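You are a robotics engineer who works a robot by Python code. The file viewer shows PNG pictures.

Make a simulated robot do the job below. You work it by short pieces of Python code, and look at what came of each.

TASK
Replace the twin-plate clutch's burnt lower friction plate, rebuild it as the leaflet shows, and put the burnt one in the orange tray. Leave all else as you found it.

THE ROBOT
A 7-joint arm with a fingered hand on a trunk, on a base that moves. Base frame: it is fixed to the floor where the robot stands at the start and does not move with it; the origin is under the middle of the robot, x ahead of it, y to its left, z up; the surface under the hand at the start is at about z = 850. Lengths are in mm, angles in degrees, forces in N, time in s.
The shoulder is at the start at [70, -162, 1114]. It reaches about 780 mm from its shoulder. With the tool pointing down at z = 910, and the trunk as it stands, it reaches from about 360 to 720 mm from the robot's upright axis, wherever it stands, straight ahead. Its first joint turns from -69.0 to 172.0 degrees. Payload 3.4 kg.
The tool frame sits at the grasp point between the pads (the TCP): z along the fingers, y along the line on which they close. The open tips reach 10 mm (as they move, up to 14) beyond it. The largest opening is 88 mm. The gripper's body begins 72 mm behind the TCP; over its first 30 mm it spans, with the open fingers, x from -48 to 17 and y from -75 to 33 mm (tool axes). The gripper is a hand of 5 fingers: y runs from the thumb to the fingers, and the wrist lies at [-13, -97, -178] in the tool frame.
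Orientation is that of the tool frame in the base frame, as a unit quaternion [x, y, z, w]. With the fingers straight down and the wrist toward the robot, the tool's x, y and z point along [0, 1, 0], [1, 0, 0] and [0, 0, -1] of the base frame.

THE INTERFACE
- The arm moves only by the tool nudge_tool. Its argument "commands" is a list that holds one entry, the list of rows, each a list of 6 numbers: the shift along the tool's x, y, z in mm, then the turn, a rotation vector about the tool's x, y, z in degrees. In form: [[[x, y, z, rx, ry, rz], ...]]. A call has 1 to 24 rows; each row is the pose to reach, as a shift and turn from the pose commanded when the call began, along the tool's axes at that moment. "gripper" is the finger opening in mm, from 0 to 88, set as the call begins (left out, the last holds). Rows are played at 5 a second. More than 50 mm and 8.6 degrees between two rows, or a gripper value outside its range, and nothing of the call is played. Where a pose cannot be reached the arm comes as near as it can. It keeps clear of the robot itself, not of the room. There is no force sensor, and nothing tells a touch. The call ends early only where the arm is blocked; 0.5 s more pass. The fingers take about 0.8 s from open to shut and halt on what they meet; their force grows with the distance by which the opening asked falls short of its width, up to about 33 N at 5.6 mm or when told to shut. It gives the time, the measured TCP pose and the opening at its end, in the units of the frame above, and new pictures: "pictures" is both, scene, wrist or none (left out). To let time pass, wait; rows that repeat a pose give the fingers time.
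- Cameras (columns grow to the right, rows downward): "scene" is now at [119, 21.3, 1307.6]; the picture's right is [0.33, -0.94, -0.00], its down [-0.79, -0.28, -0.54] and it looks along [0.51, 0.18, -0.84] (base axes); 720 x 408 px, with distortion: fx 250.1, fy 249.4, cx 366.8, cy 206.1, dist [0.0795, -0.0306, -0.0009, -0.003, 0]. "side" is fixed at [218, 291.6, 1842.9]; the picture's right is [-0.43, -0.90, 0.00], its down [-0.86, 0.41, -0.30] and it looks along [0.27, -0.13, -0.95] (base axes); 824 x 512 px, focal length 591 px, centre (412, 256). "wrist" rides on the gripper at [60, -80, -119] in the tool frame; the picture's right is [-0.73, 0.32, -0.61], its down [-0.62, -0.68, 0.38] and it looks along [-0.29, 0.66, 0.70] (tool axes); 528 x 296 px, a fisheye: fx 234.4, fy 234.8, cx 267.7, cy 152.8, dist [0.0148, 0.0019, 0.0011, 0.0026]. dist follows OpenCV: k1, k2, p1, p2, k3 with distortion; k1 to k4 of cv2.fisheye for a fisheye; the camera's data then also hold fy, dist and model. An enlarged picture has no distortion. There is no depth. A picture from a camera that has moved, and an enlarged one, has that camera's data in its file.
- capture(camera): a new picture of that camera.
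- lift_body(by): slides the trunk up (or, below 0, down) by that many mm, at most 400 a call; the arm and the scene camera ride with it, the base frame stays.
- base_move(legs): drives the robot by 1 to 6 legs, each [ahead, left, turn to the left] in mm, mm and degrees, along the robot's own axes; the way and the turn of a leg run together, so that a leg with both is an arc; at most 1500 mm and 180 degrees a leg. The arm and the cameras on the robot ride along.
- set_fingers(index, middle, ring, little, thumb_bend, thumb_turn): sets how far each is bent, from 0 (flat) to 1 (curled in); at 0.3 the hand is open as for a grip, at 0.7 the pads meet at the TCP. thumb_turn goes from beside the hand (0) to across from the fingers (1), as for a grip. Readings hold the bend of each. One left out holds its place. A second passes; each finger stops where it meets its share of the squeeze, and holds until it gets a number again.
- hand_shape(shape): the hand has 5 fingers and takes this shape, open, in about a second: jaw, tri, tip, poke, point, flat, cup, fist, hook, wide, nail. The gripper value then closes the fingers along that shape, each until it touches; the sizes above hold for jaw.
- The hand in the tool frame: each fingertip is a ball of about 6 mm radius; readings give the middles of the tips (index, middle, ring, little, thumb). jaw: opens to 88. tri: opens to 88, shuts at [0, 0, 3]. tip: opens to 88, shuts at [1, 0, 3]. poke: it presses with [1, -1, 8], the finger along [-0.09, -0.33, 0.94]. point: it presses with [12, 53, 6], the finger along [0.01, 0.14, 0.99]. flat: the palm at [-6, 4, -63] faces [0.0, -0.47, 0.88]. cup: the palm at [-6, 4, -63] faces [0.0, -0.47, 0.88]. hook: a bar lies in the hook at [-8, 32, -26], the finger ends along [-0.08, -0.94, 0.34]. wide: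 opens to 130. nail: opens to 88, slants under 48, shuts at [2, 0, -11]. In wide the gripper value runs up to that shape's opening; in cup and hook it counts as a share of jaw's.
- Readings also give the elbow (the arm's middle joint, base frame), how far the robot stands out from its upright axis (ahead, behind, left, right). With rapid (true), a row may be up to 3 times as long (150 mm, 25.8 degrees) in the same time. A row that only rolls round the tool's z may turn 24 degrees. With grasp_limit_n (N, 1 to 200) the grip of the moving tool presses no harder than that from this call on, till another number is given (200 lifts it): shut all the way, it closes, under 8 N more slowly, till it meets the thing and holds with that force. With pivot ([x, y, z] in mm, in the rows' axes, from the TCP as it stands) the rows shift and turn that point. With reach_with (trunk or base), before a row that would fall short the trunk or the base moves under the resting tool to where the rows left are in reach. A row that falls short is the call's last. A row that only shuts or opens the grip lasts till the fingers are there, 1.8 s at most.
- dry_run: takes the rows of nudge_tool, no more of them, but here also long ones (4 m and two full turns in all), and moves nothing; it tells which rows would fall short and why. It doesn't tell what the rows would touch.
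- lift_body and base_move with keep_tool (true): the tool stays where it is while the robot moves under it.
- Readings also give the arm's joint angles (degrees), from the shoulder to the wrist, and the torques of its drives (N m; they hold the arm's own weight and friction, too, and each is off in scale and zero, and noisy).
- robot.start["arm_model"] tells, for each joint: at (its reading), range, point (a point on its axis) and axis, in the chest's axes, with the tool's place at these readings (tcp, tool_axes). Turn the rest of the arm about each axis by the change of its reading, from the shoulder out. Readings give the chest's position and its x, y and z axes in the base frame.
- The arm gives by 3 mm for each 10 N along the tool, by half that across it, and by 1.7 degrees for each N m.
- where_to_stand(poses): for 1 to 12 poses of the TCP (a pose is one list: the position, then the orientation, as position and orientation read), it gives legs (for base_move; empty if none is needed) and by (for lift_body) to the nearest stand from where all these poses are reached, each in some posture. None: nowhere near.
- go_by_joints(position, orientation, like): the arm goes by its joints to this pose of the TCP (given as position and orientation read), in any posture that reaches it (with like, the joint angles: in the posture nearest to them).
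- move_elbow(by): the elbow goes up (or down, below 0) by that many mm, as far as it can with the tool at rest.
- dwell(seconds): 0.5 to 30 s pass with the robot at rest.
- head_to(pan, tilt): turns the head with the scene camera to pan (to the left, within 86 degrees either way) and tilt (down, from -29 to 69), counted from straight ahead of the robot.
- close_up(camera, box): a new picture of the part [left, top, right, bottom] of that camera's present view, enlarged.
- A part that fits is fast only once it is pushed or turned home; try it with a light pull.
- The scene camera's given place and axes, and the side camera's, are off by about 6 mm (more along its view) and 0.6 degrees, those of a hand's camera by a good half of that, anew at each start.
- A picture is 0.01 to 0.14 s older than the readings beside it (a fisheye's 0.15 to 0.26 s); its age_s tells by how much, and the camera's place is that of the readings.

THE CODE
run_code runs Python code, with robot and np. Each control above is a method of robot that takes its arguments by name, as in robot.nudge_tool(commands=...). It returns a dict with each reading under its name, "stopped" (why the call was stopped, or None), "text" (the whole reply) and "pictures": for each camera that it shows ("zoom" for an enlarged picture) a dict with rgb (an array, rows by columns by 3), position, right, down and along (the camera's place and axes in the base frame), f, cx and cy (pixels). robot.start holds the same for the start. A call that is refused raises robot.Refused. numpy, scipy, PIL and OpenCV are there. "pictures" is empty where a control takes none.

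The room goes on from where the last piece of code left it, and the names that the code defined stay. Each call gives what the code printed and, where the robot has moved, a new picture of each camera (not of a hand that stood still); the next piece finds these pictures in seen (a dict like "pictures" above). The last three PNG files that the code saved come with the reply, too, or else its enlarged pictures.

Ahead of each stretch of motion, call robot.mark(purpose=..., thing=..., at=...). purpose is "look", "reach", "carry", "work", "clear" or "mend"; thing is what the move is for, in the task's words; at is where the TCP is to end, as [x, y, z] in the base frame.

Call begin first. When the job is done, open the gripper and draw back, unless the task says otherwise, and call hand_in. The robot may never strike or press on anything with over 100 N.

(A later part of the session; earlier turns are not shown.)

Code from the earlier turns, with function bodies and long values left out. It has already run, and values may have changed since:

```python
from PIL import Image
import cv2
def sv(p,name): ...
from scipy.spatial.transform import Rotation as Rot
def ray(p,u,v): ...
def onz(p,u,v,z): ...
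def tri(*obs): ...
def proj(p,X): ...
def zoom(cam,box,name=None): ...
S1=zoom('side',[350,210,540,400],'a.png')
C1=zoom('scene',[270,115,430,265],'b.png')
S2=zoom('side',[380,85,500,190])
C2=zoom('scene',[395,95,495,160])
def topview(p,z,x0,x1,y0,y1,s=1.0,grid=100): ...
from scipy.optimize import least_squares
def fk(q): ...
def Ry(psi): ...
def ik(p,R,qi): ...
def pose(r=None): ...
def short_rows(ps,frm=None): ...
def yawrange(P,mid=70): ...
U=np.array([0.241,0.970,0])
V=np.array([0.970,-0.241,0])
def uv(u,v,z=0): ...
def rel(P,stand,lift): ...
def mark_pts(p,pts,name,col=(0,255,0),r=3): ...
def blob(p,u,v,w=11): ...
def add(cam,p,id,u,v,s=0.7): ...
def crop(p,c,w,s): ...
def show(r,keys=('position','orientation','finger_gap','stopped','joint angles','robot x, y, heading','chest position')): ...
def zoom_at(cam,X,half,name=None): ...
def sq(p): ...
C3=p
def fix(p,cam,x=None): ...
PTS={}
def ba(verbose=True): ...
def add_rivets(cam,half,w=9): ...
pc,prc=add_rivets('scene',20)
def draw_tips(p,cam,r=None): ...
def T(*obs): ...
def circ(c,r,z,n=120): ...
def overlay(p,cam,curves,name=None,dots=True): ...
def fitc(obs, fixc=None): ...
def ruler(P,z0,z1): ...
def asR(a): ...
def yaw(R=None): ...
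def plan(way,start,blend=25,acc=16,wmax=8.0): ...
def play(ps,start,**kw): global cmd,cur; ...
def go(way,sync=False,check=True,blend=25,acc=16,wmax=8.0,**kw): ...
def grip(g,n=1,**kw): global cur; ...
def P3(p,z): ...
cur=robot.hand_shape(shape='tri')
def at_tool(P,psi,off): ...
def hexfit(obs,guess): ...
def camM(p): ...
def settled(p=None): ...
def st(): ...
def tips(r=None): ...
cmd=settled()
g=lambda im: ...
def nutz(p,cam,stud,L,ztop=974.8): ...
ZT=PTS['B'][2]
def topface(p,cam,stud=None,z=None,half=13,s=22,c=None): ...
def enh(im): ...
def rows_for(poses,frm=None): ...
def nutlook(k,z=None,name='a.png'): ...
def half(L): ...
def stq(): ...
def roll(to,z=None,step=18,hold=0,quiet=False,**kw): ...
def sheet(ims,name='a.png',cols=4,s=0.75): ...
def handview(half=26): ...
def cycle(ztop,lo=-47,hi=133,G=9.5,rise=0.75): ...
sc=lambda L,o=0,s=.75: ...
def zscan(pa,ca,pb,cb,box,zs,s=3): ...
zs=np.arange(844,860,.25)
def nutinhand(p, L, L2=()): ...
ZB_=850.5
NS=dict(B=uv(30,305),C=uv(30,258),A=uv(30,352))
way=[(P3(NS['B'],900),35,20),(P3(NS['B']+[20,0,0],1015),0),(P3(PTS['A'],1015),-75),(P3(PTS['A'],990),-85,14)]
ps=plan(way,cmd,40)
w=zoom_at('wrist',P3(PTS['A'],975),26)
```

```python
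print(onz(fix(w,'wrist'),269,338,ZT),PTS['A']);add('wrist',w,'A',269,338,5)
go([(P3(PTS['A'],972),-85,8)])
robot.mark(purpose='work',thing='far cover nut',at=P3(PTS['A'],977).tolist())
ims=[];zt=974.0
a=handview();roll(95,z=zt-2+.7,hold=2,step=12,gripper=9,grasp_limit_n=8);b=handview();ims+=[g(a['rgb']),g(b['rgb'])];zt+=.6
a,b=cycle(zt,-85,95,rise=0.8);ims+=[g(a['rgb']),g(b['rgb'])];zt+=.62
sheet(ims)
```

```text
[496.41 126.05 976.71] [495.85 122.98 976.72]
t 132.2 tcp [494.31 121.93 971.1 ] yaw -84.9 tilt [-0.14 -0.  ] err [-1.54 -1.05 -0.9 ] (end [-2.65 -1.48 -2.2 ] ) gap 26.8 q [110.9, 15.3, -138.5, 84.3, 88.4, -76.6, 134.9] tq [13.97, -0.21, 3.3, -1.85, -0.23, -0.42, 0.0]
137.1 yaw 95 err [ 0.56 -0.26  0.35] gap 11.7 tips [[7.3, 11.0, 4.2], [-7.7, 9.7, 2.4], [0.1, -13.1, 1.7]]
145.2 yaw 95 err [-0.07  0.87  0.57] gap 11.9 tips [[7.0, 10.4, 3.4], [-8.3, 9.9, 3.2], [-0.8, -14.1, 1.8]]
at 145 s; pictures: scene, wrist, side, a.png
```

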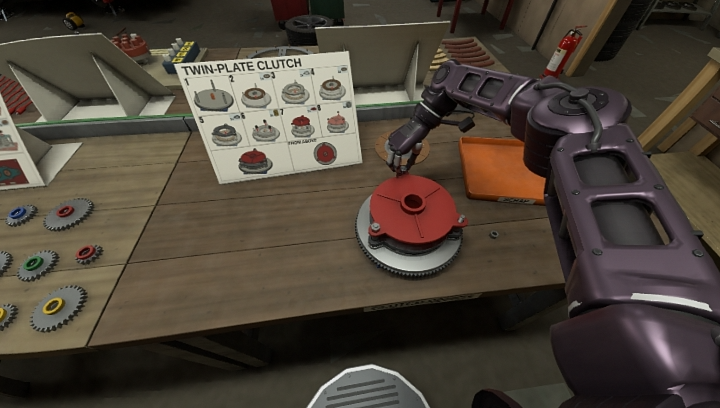

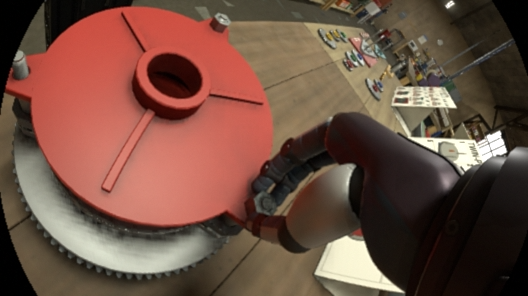

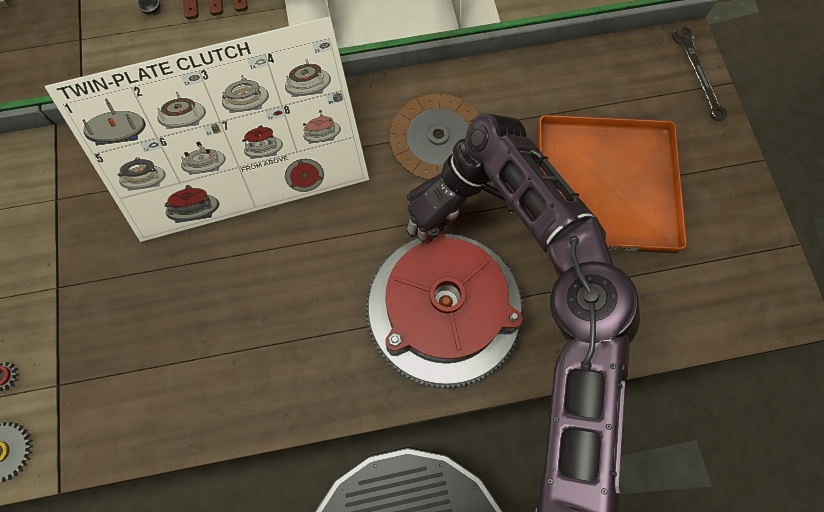

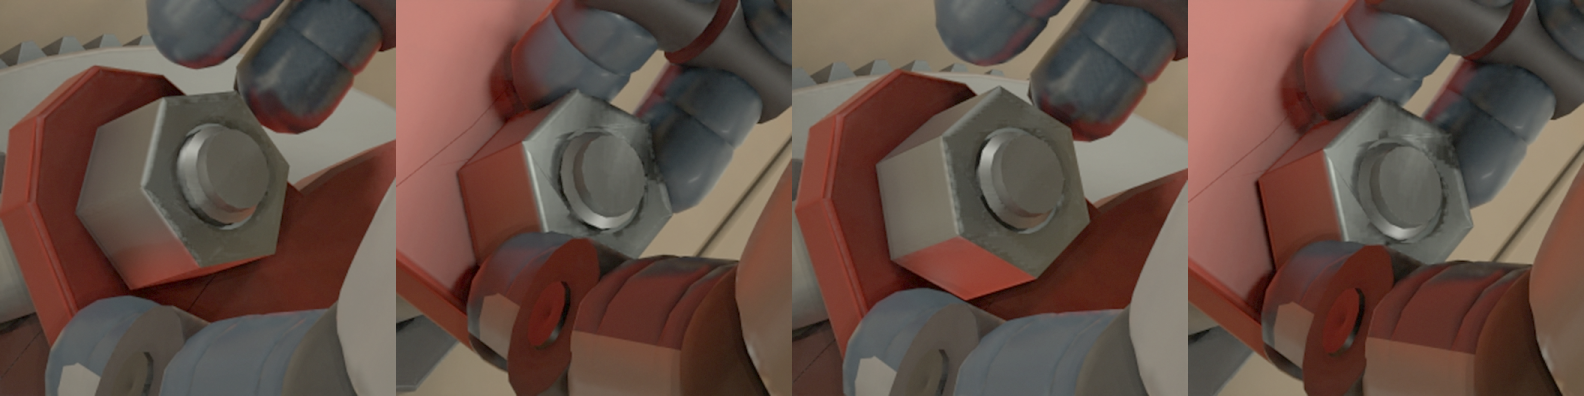

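```python
ims=[];A_=[];B_=[]
for i in range(5):
    a,b=cycle(zt,-85,95,rise=0.8);zt+=0.62;ims+=[g(a['rgb']),g(b['rgb'])];A_.append(a);B_.append(b)
sheet(ims);print(zt)
```

```text
153.1 yaw 95 err [ 0.65  0.52 -0.25] gap 14.2 tips [[7.5, 11.6, 3.2], [-8.9, 11.5, 2.0], [-0.2, -13.1, 1.1]]
161.4 yaw 95 err [-0.7  -0.15  1.05] gap 12.3 tips [[7.7, 10.6, 3.1], [-7.7, 11.8, 1.8], [0.2, -13.3, 3.2]]
169.6 yaw 95 err [-0.74  1.22 -0.56] gap 13.6 tips [[7.0, 10.3, 2.0], [-8.7, 11.3, 1.7], [2.1, -13.9, 1.7]]
178.2 yaw 95 err [-2.23 -0.13 -0.78] gap 12.3 tips [[8.2, 9.7, 2.8], [-8.3, 11.1, 3.7], [1.0, -13.3, 2.2]]
186.3 yaw 95 err [-0.68 -1.38 -1.11] gap 12.4 tips [[6.9, 10.4, 4.0], [-7.8, 10.7, 2.5], [0.6, -13.5, 2.1]]
978.32
at 186 s; pictures: scene, wrist, side, a.png
```

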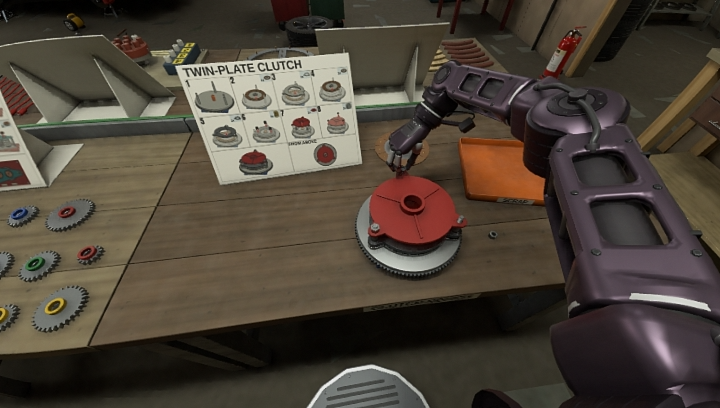

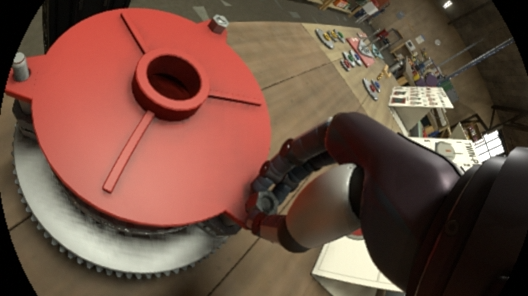

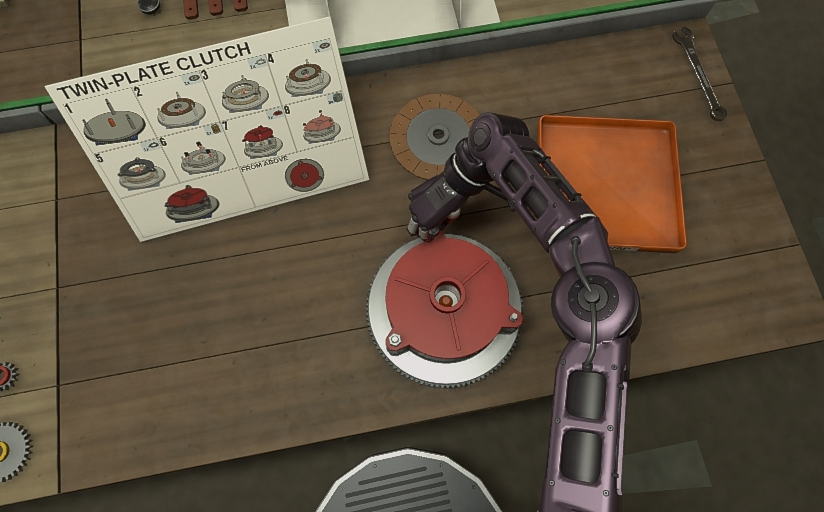

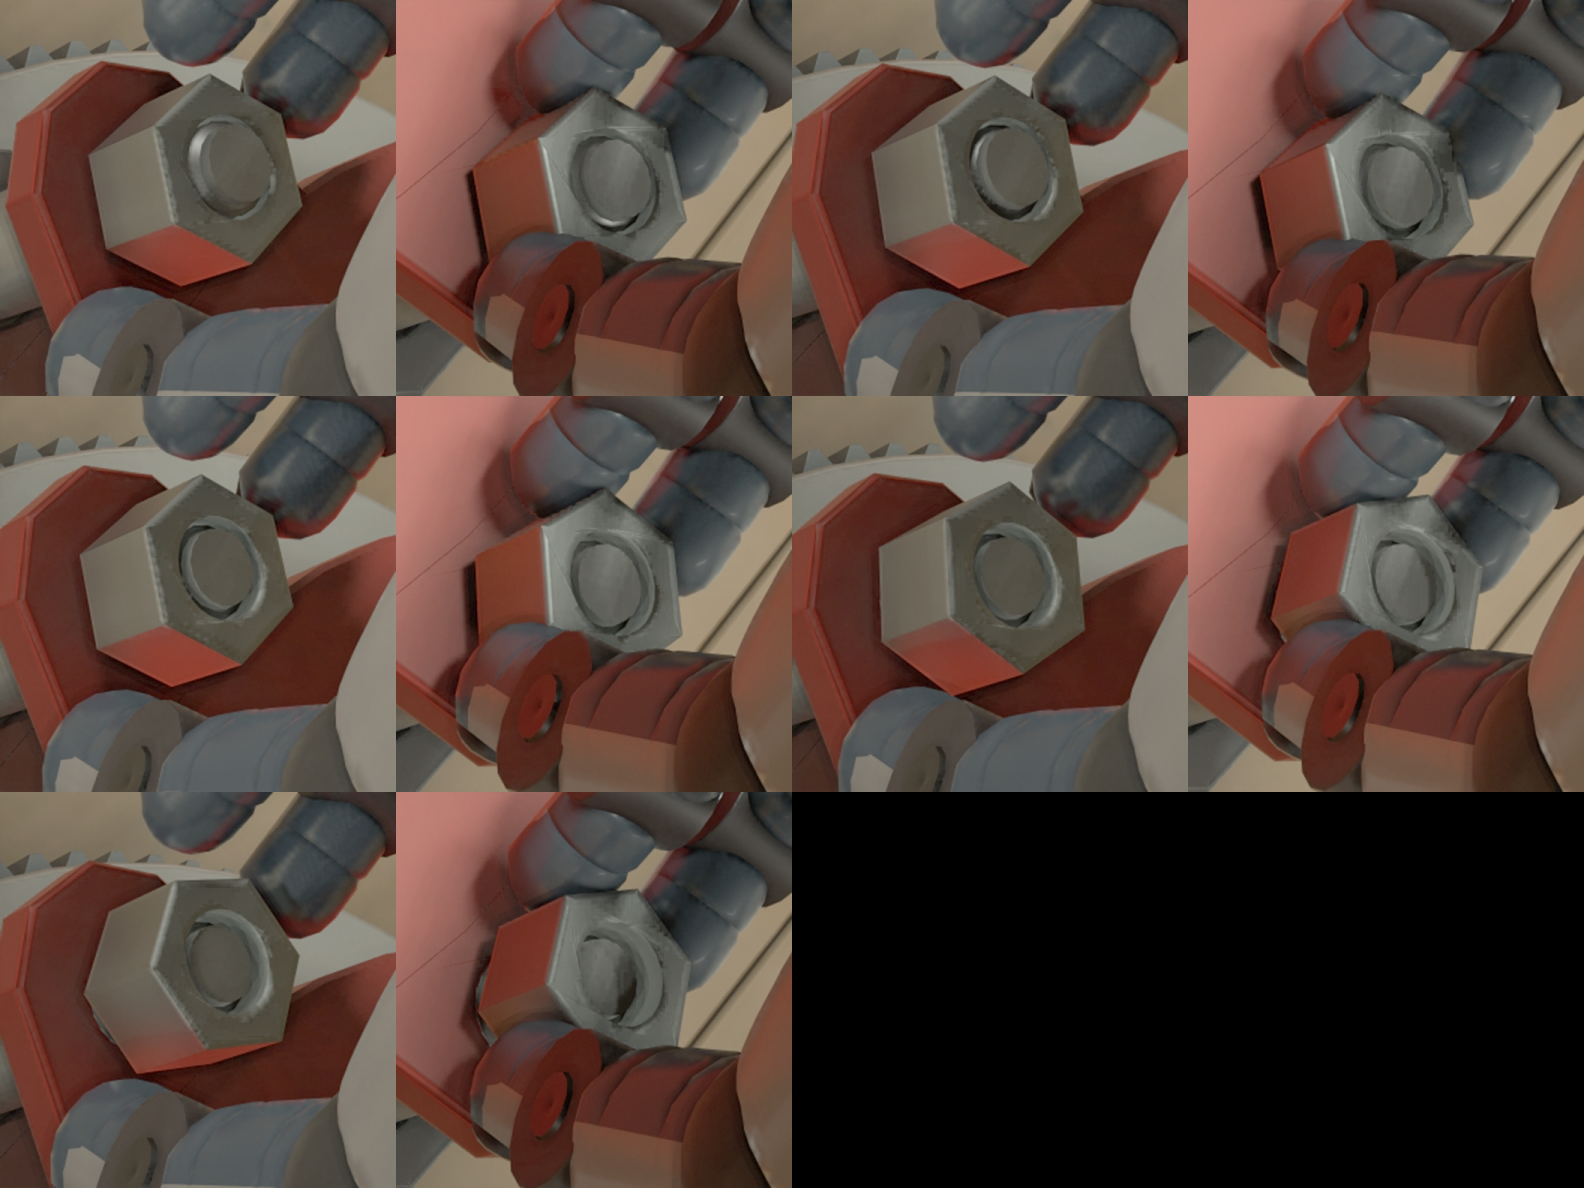

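```python
f=lambda L,o,oy:[((x-o)/.75,(y-oy)/.75) for x,y in L]
print(nutz(A_[4],'wrist',f([(221,961)],0,792)[0],f([(174,880),(247,878),(299,953),(283,1041),(205,1050),(151,967)],0,792),ZT))
robot.mark(purpose='carry',thing='far cover nut',at=P3(NS['A'],863).tolist())
go([(cmd[0]+[0,0,18],cmd[1],5)]);print(cur['fingertips'])
w=handview(34);Image.fromarray(g(w['rgb'])).save('a.png')
```

```text
{'c': array([494.09, 120.82]), 'z': np.float64(977.77), 'flat': np.float64(12.8), 'R': np.float64(10.07), 'err': np.float64(0.36)}
t 187.7 tcp [495.34 122.12 993.28] yaw 94.8 tilt [0.05 0.11] err [-0.51 -0.87 -1.22] (end [-0.85 -0.58 -1.7 ] ) gap 12.1 q [96.9, 28.9, -119.2, 48.0, 149.8, -80.6, -102.0] tq [15.26, -0.86, 4.26, -1.48, 0.45, -0.15, 0.03]
[[7.5, 10.3, 2.8], [-7.8, 12.4, 2.8], [-20.5, -4.1, -55.7], [-31.0, -5.7, -59.2], [-1.9, -11.9, 2.3]]
at 188 s; pictures: scene, wrist, side, a.png
```

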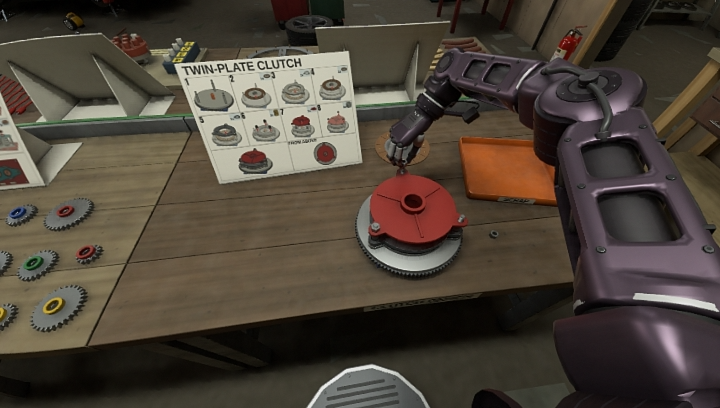

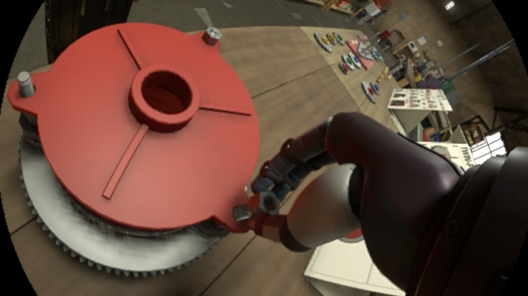

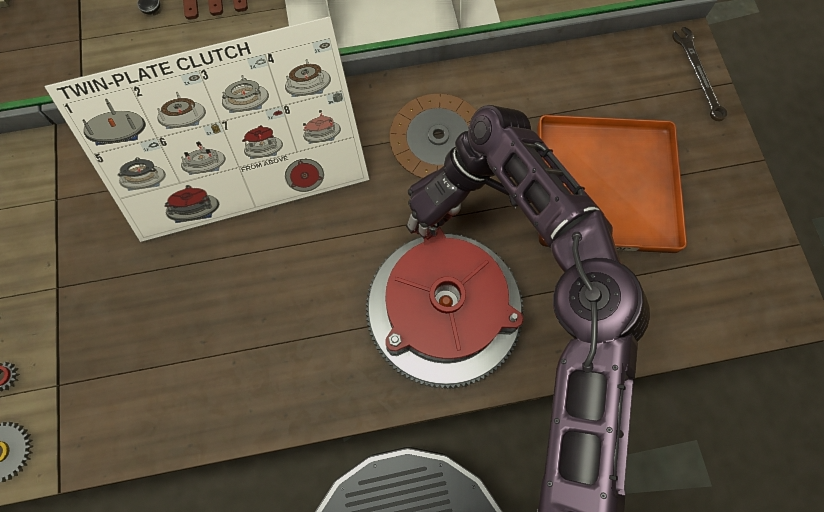

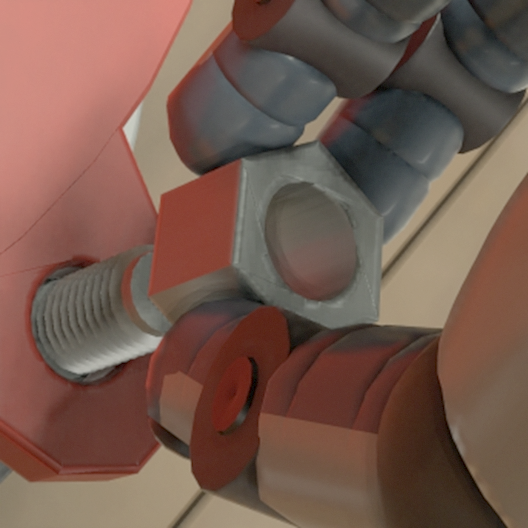

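```python
x,e=nutinhand(w,[(243,158),(320,141),(384,217),(379,325),(232,265)],[(161,195),(150,294)]);print(x,e)
zd=ZB_+x[2]+12-0.4
go([(P3(PTS['A']+[-15,-40,0],1003),85,35),(P3(NS['A'],985),50,40),(P3(NS['A'],880),35,35),(P3(NS['A'],zd),35,6)],blend=40)
c=zoom_at('scene',P3(NS['A'],860),16,'b.png')
robot.mark(purpose='clear',thing='far cover nut',at=P3(NS['A'],900).tolist())
grip(27,1)
robot.mark(purpose='reach',thing='left cover nut',at=P3(PTS['C'],972).tolist())
way=[(P3(NS['A'],900),35,20),(P3(NS['A'],1015),20),(P3(PTS['C'],1015),-35),(P3(PTS['C'],988),-45,14)]
ps=plan(way,cmd,40)
print(short_rows(ps[::3]+[(P3(PTS['C'],972),Ry(a)) for a in range(-45,160,20)],cmd))
go(way,blend=40)
w=zoom_at('wrist',P3(PTS['C'],975),26);Image.fromarray(draw_tips(w,'wrist')).save('a.png')
```

```text
[-2.22  0.43 -2.38 13.92] 0.43216089472069985
t 191.2 tcp [349.11 -56.58 860.13] yaw 34.8 tilt [-0.14 -0.1 ] err [ 0.44 -0.85  0.41] (end [-0.27  0.43 -0.42] ) gap 11.6 q [85.0, 71.5, -119.6, 79.4, 139.0, -34.9, -73.7] tq [6.87, 0.54, 4.91, -0.59, 0.33, 0.13, -0.05]
t 192.7 tcp [348.22 -56.66 859.24] yaw 34.6 tilt [-0.08 -0.1 ] err [-0.45 -0.93 -0.48] (end [-1.47  0.63 -1.72] ) gap 25.5 q [84.9, 71.5, -119.6, 79.4, 139.0, -34.9, -73.7] tq [7.86, -0.33, 5.12, -0.54, 0.42, 0.16, -0.05]
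tips [[7.0, 16.0, 2.3], [-6.7, 17.8, 2.5], [-20.9, -6.2, -49.8], [-31.1, -5.7, -54.7], [0.7, -11.1, 1.0]]
([], 'every row is in reach\nfingertips at the last pose, as now bent (base frame): [[349.0, 252.0, 969.0], [354.0, 265.0, 969.0], [380.0, 268.0, 1020.0], [385.0, 277.0, 1025.0], [376.0, 246.0, 970.0]]')
t 196.3 tcp [366.45 249.56 987.87] yaw -45.1 tilt [-0.04 -0.12] err [ 0.04 -1.57 -0.13] (end [-0.31 -0.73 -1.4 ] ) gap 26.5 q [119.1, 15.5, -131.4, 132.4, 67.0, -78.1, 148.9] tq [10.25, -0.86, 3.99, -1.37, -0.08, -0.39, -0.01]
at 196 s; pictures: scene, wrist, side, b.png, a.png
```

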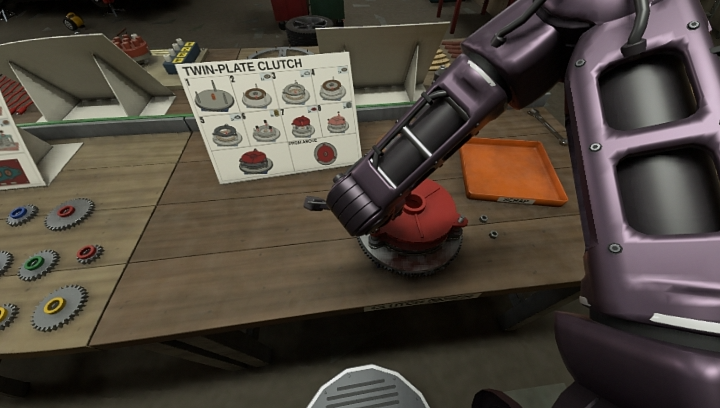

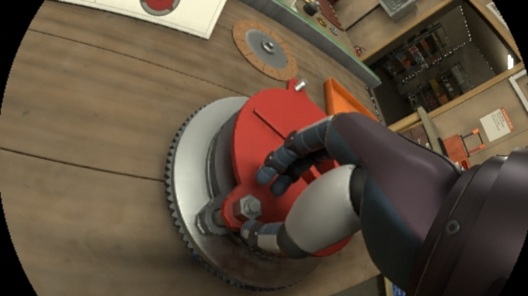

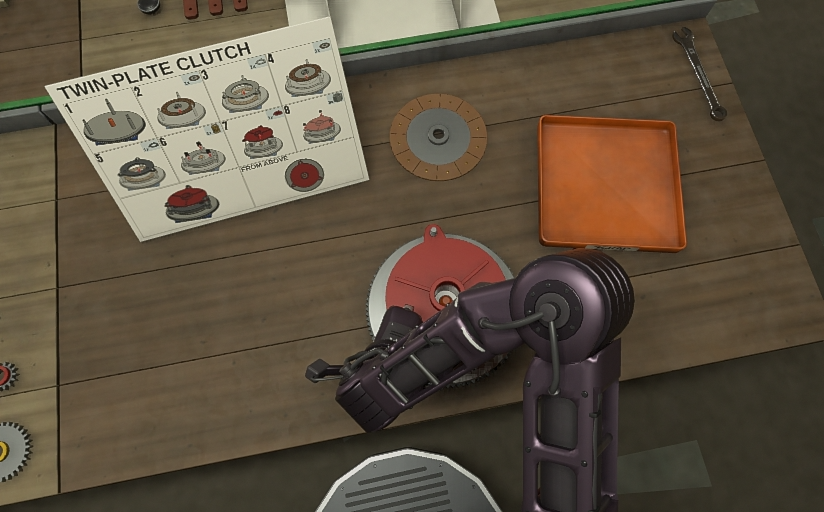

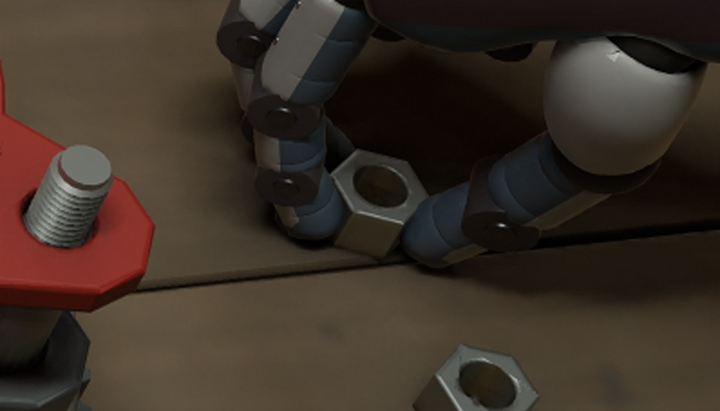

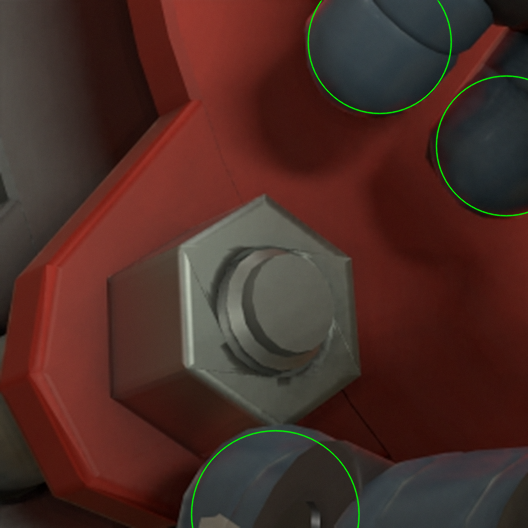

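```python
print(onz(fix(w,'wrist'),294,304,ZT),PTS['C']);add('wrist',w,'C',294,304,5)
go([(P3(PTS['C'],972.5),-45,8)])
robot.mark(purpose='work',thing='left cover nut',at=P3(PTS['C'],977).tolist())
ims=[];zt=974.5
a=handview();roll(135,z=zt-2+.7,hold=2,step=12,gripper=9,grasp_limit_n=8);b=handview();ims+=[g(a['rgb']),g(b['rgb'])];zt+=.6
for i in range(3):
    a,b=cycle(zt,-45,135,rise=0.8);ims+=[g(a['rgb']),g(b['rgb'])];zt+=.62
sheet(ims)
```

```text
[366.77 250.89 976.71] [366.41 251.13 976.73]
t 197.2 tcp [365.67 249.23 972.84] yaw -45.1 tilt [-0.04  0.01] err [-0.74 -1.9   0.34] (end [-1.01 -0.33 -1.3 ] ) gap 26.5 q [119.1, 12.4, -135.2, 131.8, 65.2, -74.7, 152.1] tq [10.24, -0.6, 3.21, -1.18, -0.23, -0.47, 0.0]
202.0 yaw 135 err [ 0.29 -0.82  0.31] gap 13.5 tips [[8.1, 9.9, 3.1], [-6.8, 11.7, 3.1], [0.1, -11.9, 1.8]]
210.1 yaw 135 err [-0.48 -1.01 -0.48] gap 11.6 tips [[6.7, 9.5, 3.3], [-8.0, 10.5, 2.8], [1.3, -13.5, 2.8]]
218.8 yaw 135 err [ 0.12 -0.87 -0.46] gap 12.4 tips [[7.9, 10.4, 2.8], [-7.7, 11.0, 3.0], [1.4, -11.5, 2.1]]
226.8 yaw 135 err [-0.88 -1.63 -0.64] gap 15.2 tips [[6.4, 11.4, 2.1], [-6.8, 12.1, 2.5], [1.3, -13.3, 2.4]]
at 227 s; pictures: scene, wrist, side, a.png
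```

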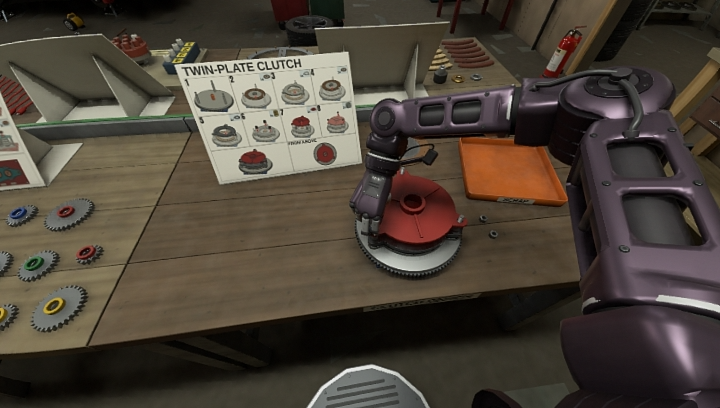

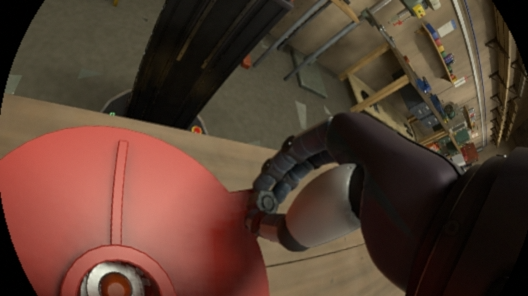

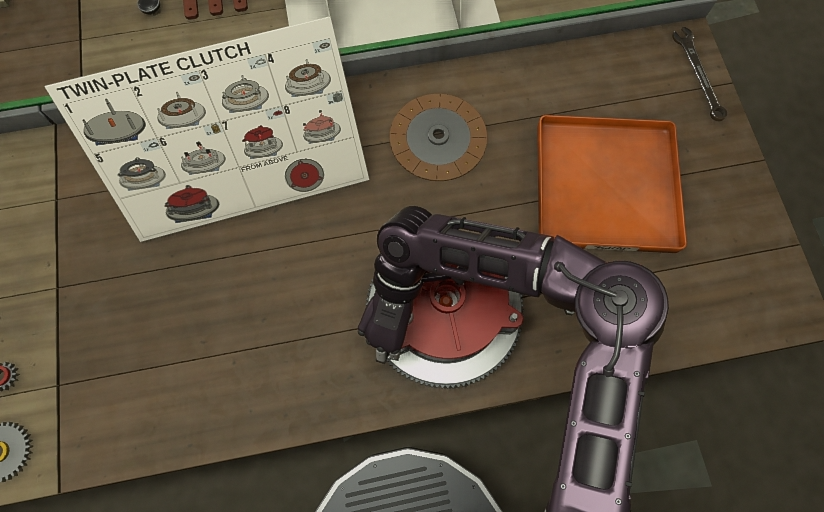

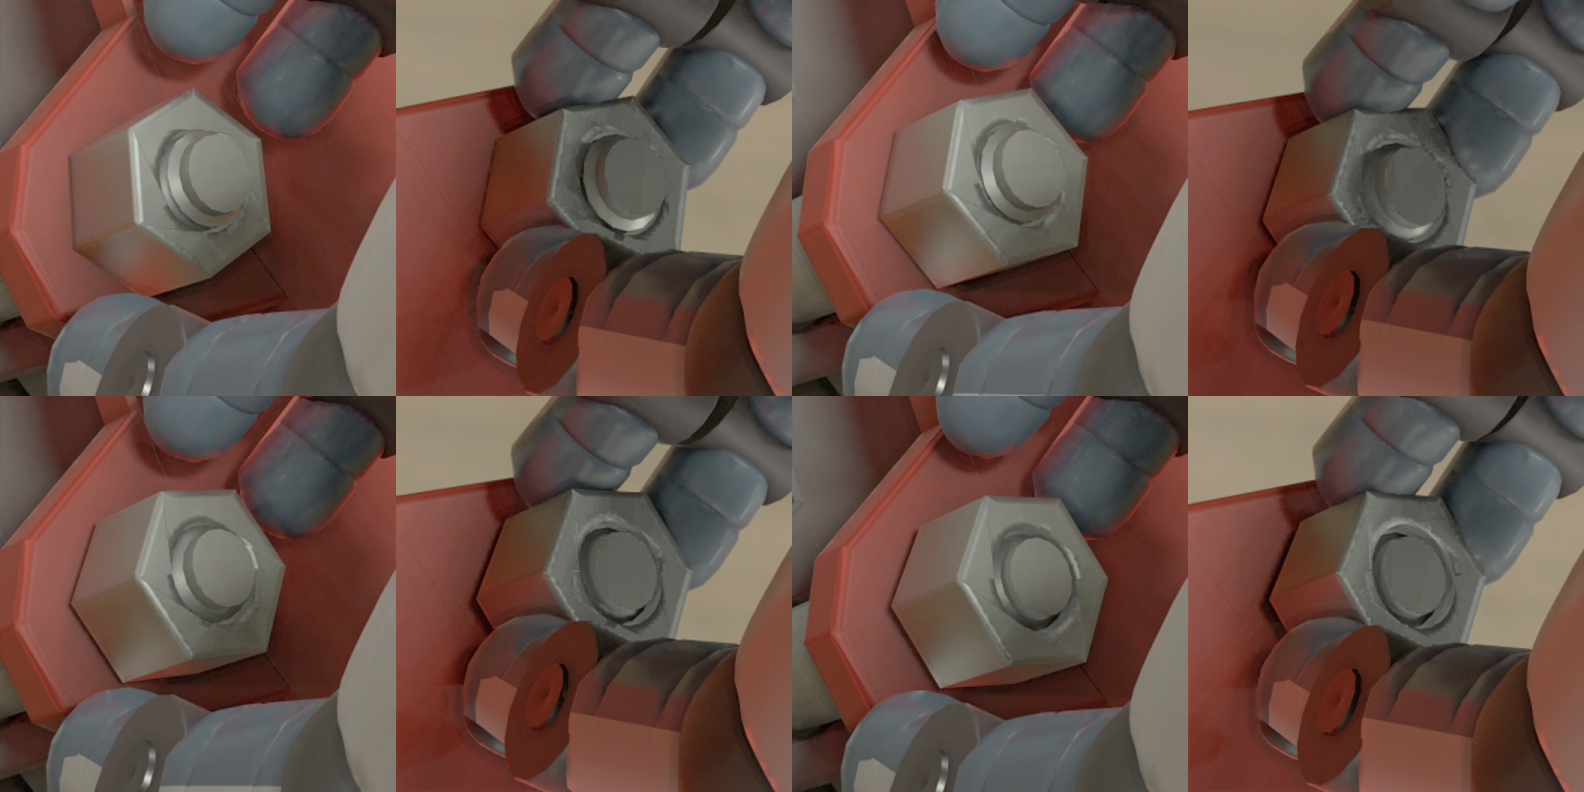

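```python
ims=[];A_=[]
for i in range(3):
    a,b=cycle(zt-.3,-45 if i<2 else -52,135 if i<2 else 150,rise=0.8 if i<2 else 1.6);ims+=[g(a['rgb']),g(b['rgb'])];zt+=.62;A_.append(a)
sheet(ims)
```

```text
235.0 yaw 135 err [ 1.3   0.55 -0.76] gap 13.3 tips [[7.2, 11.2, 3.0], [-7.0, 10.1, 2.0], [-1.3, -13.5, 2.2]]
243.1 yaw 135 err [-0.56 -1.14 -3.04] gap 11.9 tips [[8.0, 10.5, 3.7], [-6.7, 10.7, 3.8], [-0.3, -14.4, 2.0]]
251.8 yaw 150 err [ 1.02  0.91 -1.5 ] gap 11.9 tips [[6.6, 11.7, 3.7], [-8.2, 10.1, 2.8], [-0.3, -11.5, 1.8]]
at 252 s; pictures: scene, wrist, side, a.png
```

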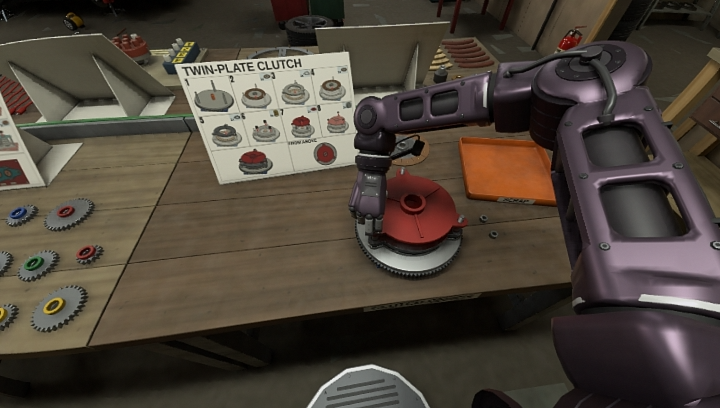

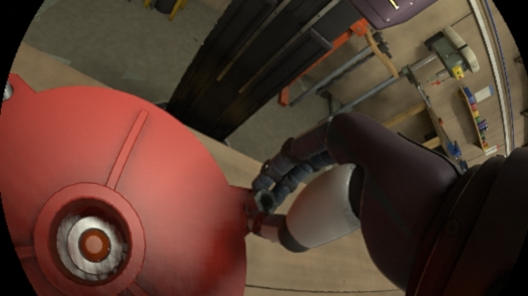

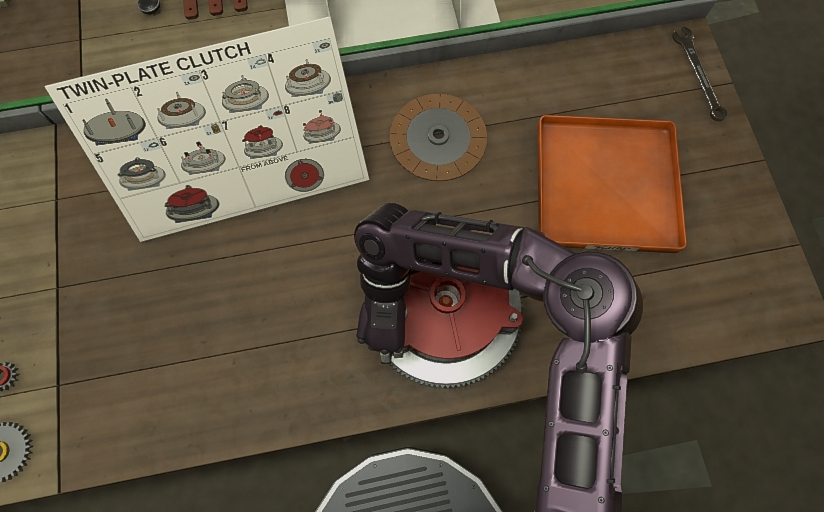

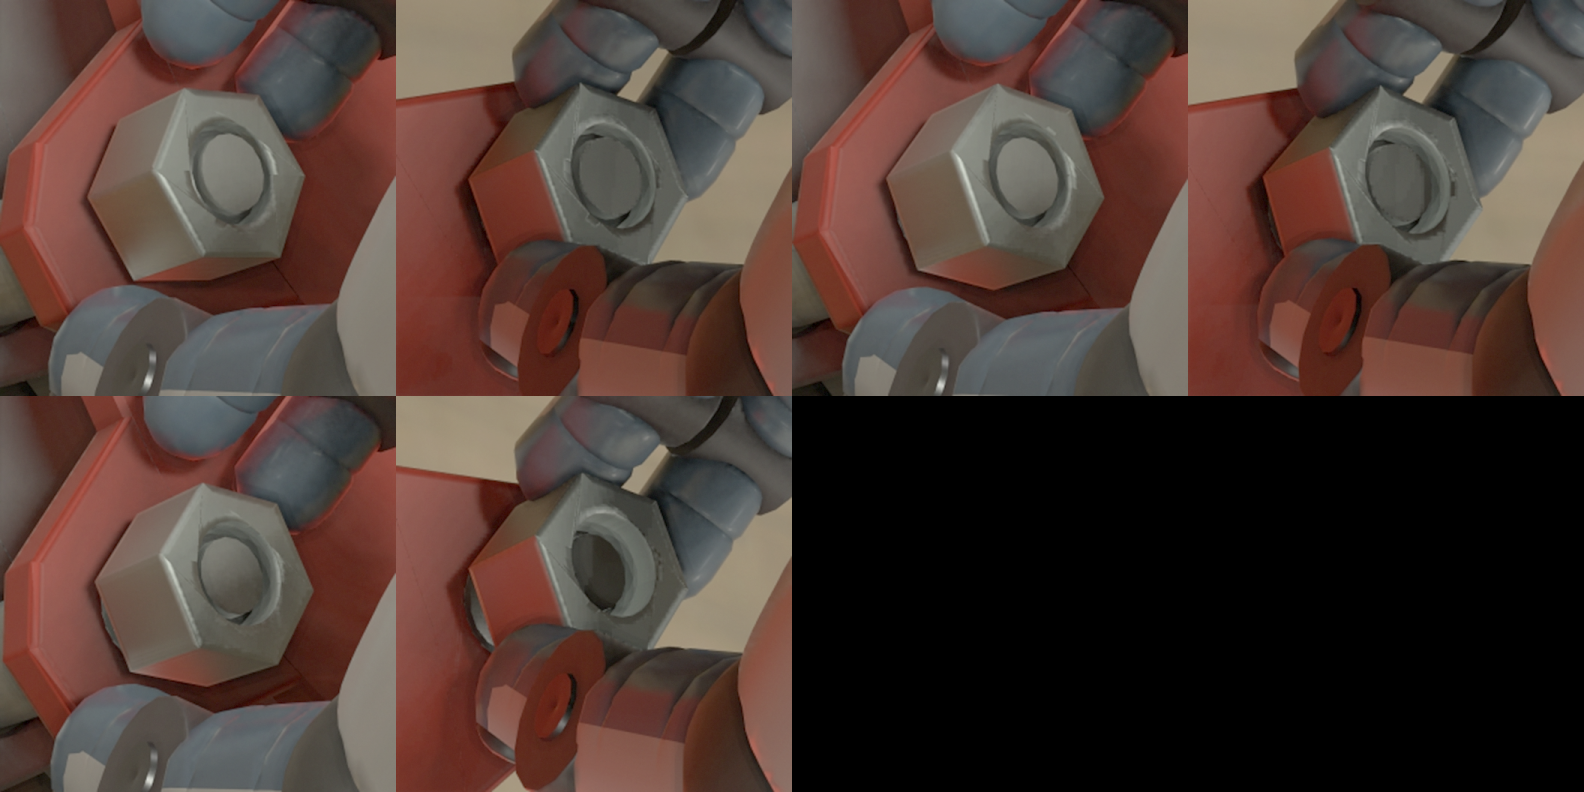

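```python
x,e=nutinhand(b,f([(582,473),(655,500),(687,592),(562,617),(536,537)],396,396),f([(469,569)],396,396));print(x,e)
zd=max(ZB_+x[2]+12-0.4,861.3)
robot.mark(purpose='carry',thing='left cover nut',at=P3(NS['C'],zd).tolist())
go([(cmd[0]+[0,0,18],cmd[1],5)])
w=handview(34);Image.fromarray(g(w['rgb'])).save('a.png');print(cur['fingertips'])
```

```text
[ 0.27  1.03 -1.35 43.17] 0.972471963688772
t 252.8 tcp [366.73 252.23 995.75] yaw 149.8 tilt [-0.02  0.04] err [0.32 1.1  0.25] (end [ 0.99  1.07 -0.5 ] ) gap 12.5 q [104.8, 25.8, -120.1, 90.1, 140.2, -80.7, -116.1] tq [12.63, -1.38, 4.87, -1.33, 0.52, -0.36, -0.06]
[[7.0, 11.2, 2.8], [-8.2, 10.1, 2.8], [-20.5, -4.2, -55.6], [-31.5, -5.4, -59.9], [-0.5, -11.2, 1.6]]
at 253 s; pictures: scene, wrist, side, a.png
```

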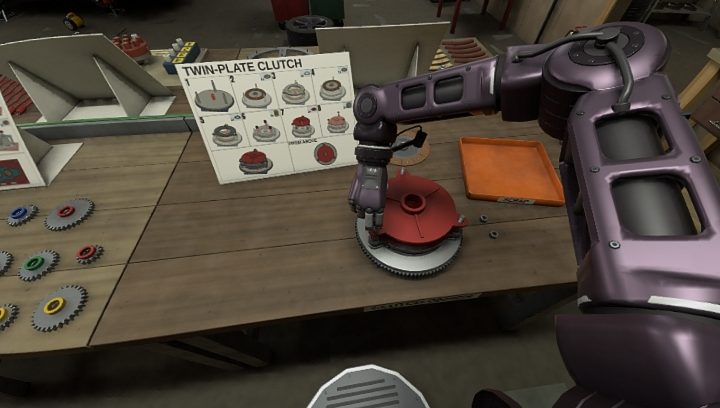

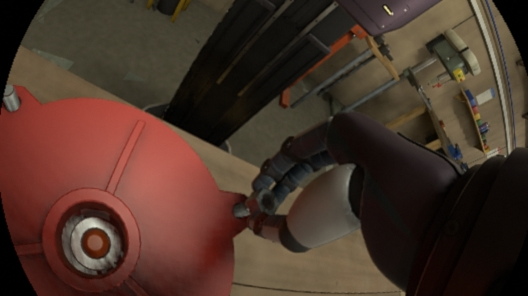

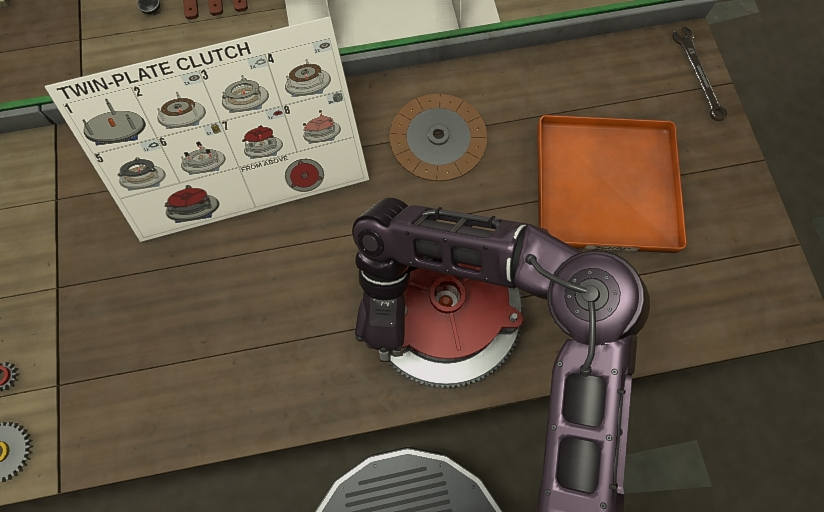

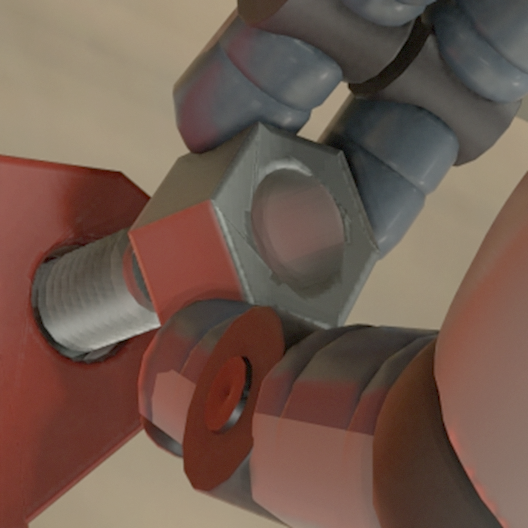

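```python
go([(P3(PTS['C']+[-10,-40,0],1008),135,35),(P3(NS['C']+[10,30,0],1000),60,40),(P3(NS['C'],950),40,40),(P3(NS['C'],880),35,35),(P3(NS['C'],zd),35,6)],blend=40)
c=zoom_at('scene',P3(NS['C'],860),16,'b.png')
robot.mark(purpose='clear',thing='left cover nut',at=P3(NS['C'],900).tolist())
grip(27,1)
CEN=np.mean([PTS[k] for k in 'ABC'],0);print(CEN,CEN@U,CEN@V)
def dirv(a): return np.array([np.cos(np.radians(a)),np.sin(np.radians(a)),0])
def reach(P,psi,du=0,dz=0):
    P=np.array(P)-U*du-[0,0,dz];ps=[(P3(CEN,1020)-U*du-[0,0,dz],Ry(45)),(P3(P,1020-dz),Ry(psi)),(P,Ry(psi))]
    s,t=short_rows(ps,cmd);return 'ok' if not s else t[:110]
for du in (0,85):
    print(du,reach(uv(605,470,870),15.3,du),'|',reach(uv(715,295,860)+72*dirv(45.3),45.3,du),'|',reach(uv(490,295,860)+72*dirv(45.3),45.3,du),'|',reach(uv(715,295,860)-72*dirv(105.3),105.3,du),'|',reach(uv(490,295,860),45,du))
```

```text
t 258.0 tcp [256.38 -33.98 860.24] yaw 35.3 tilt [-0.02 -0.11] err [-1.11 -0.9  -1.06] (end [-0.39  1.28 -0.9 ] ) gap 13.1 q [100.2, 88.1, -135.8, 99.3, 126.7, -30.6, -68.8] tq [5.29, -3.24, 5.24, -0.29, 0.36, 0.05, -0.04]
t 259.4 tcp [256.61 -34.08 860.56] yaw 35.3 tilt [-0.01 -0.12] err [-0.88 -1.   -0.74] (end [-0.19  1.08 -0.6 ] ) gap 27.2 q [100.2, 88.1, -135.8, 99.3, 126.7, -30.7, -68.8] tq [4.96, -2.42, 4.85, -0.14, 0.31, 0.08, -0.01]
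tips [[7.9, 20.0, 3.4], [-6.3, 19.8, 4.7], [-20.7, -6.0, -48.6], [-30.6, -7.5, -53.1], [-1.2, -20.2, 1.5]]
[394.14 149.73 976.72] 240.22891419521247 346.23445023736
0 ok | would fall short: row 2, 3 (row 2: joint 2 at its end (1 is at the shoulder); short by 43.0 mm and 0.0 degrees | ok | would fall short: row 3 (row 3: the arm would meet the robot's body; short by 30.0 mm and 0.0 degrees; the las | ok
85 ok | ok | ok | ok | ok
at 259 s; pictures: scene, wrist, side, b.png
```

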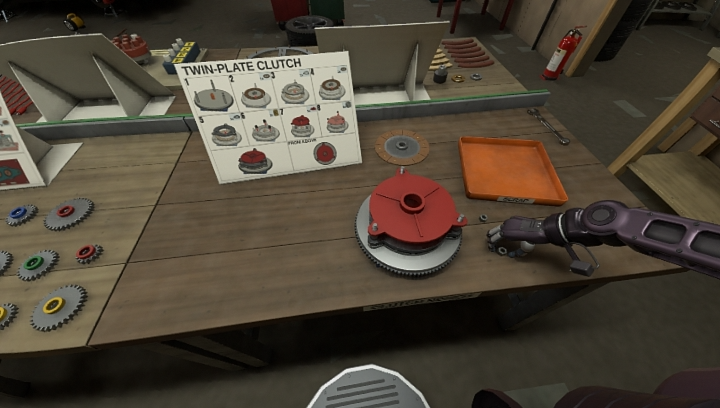

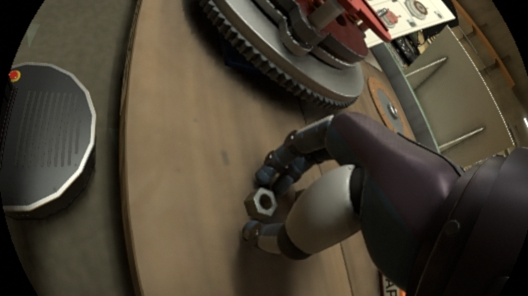

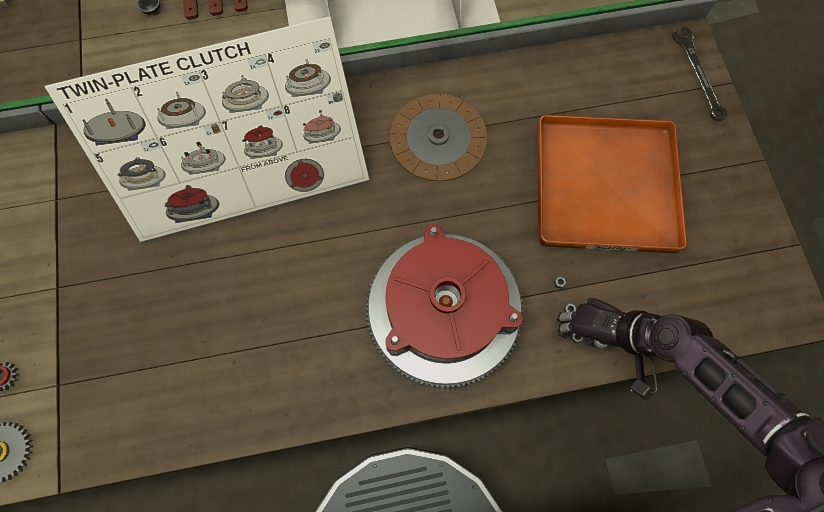

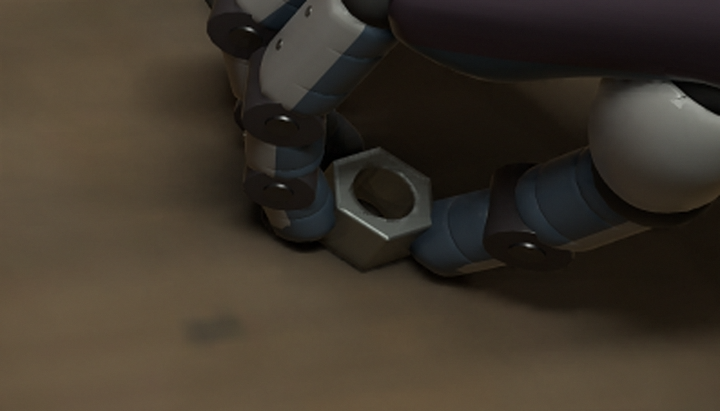

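```python
robot.mark(purpose='clear',thing='left cover nut',at=P3(NS['C']+[25,15,0],1020).tolist())
go([(P3(NS['C'],900),35,25),(P3(NS['C']+[25,15,0],1020),50)],blend=40)
robot.mark(purpose='reach',thing='red cover',at=P3(CEN,974).tolist())
p0=settled();off=cmd[0]-p0[0];r0=cur['robot x, y, heading']
cur=robot.base_move(legs=[[0,85,0]]);show(cur);print(settled()[0],r0)
r1=cur['robot x, y, heading']
def rebase(c,r0,r1):
    Rz=Rot.from_euler('z',r1[2]-r0[2],degrees=True).as_matrix()
    return Rz@(c[0]-[r0[0],r0[1],0])+[r1[0],r1[1],0],Rz@c[1]
cmd=rebase(cmd,r0,r1);print(cmd[0],yaw(cmd[1]),yaw())
go([(P3(CEN,1020),75.3),(P3(CEN,992),75.3,14)],gripper=72,grasp_limit_n=200)
print(cur['fingertips'])
w=zoom_at('wrist',P3(CEN,975),75);Image.fromarray(draw_tips(w,'wrist')).save('a.png')
def outline(c,rot=0,ears=True,R=95,z=851):
    L=[circ(c,R,z,90)]
    if ears: L+=[circ(np.array(c)+105.4*dirv(-14.7+120*k+rot),14,z,16) for k in range(3)]
    return np.vstack(L)
sd=robot.capture(camera='side')['pictures']['side']
overlay(sd,'side',[outline(uv(605,468),-60),outline(uv(722,290)),outline(uv(490,290))],'b.png')
```

```text
t 261.5 tcp [ 281.45  -19.   1021.32] yaw 49.9 tilt [ 0.12 -0.16] err [-1.04 -0.92  1.32] (end [-0.09 -0.72 -0.4 ] ) gap 27.7 q [111.7, 90.0, -113.2, 102.8, 120.0, -66.4, -57.9] tq [4.75, -4.93, 5.9, -0.4, 0.53, 0.27, 0.0]
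{'position': [301.7, 63.8, 1021.2], 'orientation': [0.342, 0.94, -0.002, 0.002], 'finger_gap': 27.7, 'stopped': None, 'joint angles': [111.7, 90.0, -113.2, 102.9, 119.9, -66.3, -57.9], 'robot x, y, heading': [5.0, 495.3, -13.9], 'chest position': [4.7, 496.2, 1206.7]}
[ 302.19   64.09 1020.98] [-12.8, 419.2, -13.5]
[ 297.23   55.97 1020.  ] 49.60000000000001 50.01386103805006
t 264.9 tcp [396.55 157.99 993.33] yaw 75.7 tilt [ 0.14 -0.12] err [2.4  8.26 1.33] (end [ 3.16  9.37 -0.5 ] ) gap 71.1 q [101.1, 62.9, -112.8, 92.5, 130.7, -62.4, -74.4] tq [10.23, -1.72, 5.86, -0.45, 0.44, 0.04, 0.03]
[[8.2, 40.8, 4.2], [-7.3, 41.7, 3.4], [-20.5, -5.1, -47.5], [-31.7, -7.6, -51.9], [-0.1, -42.9, 2.0]]
at 265 s; pictures: scene, wrist, side, a.png, b.png
```

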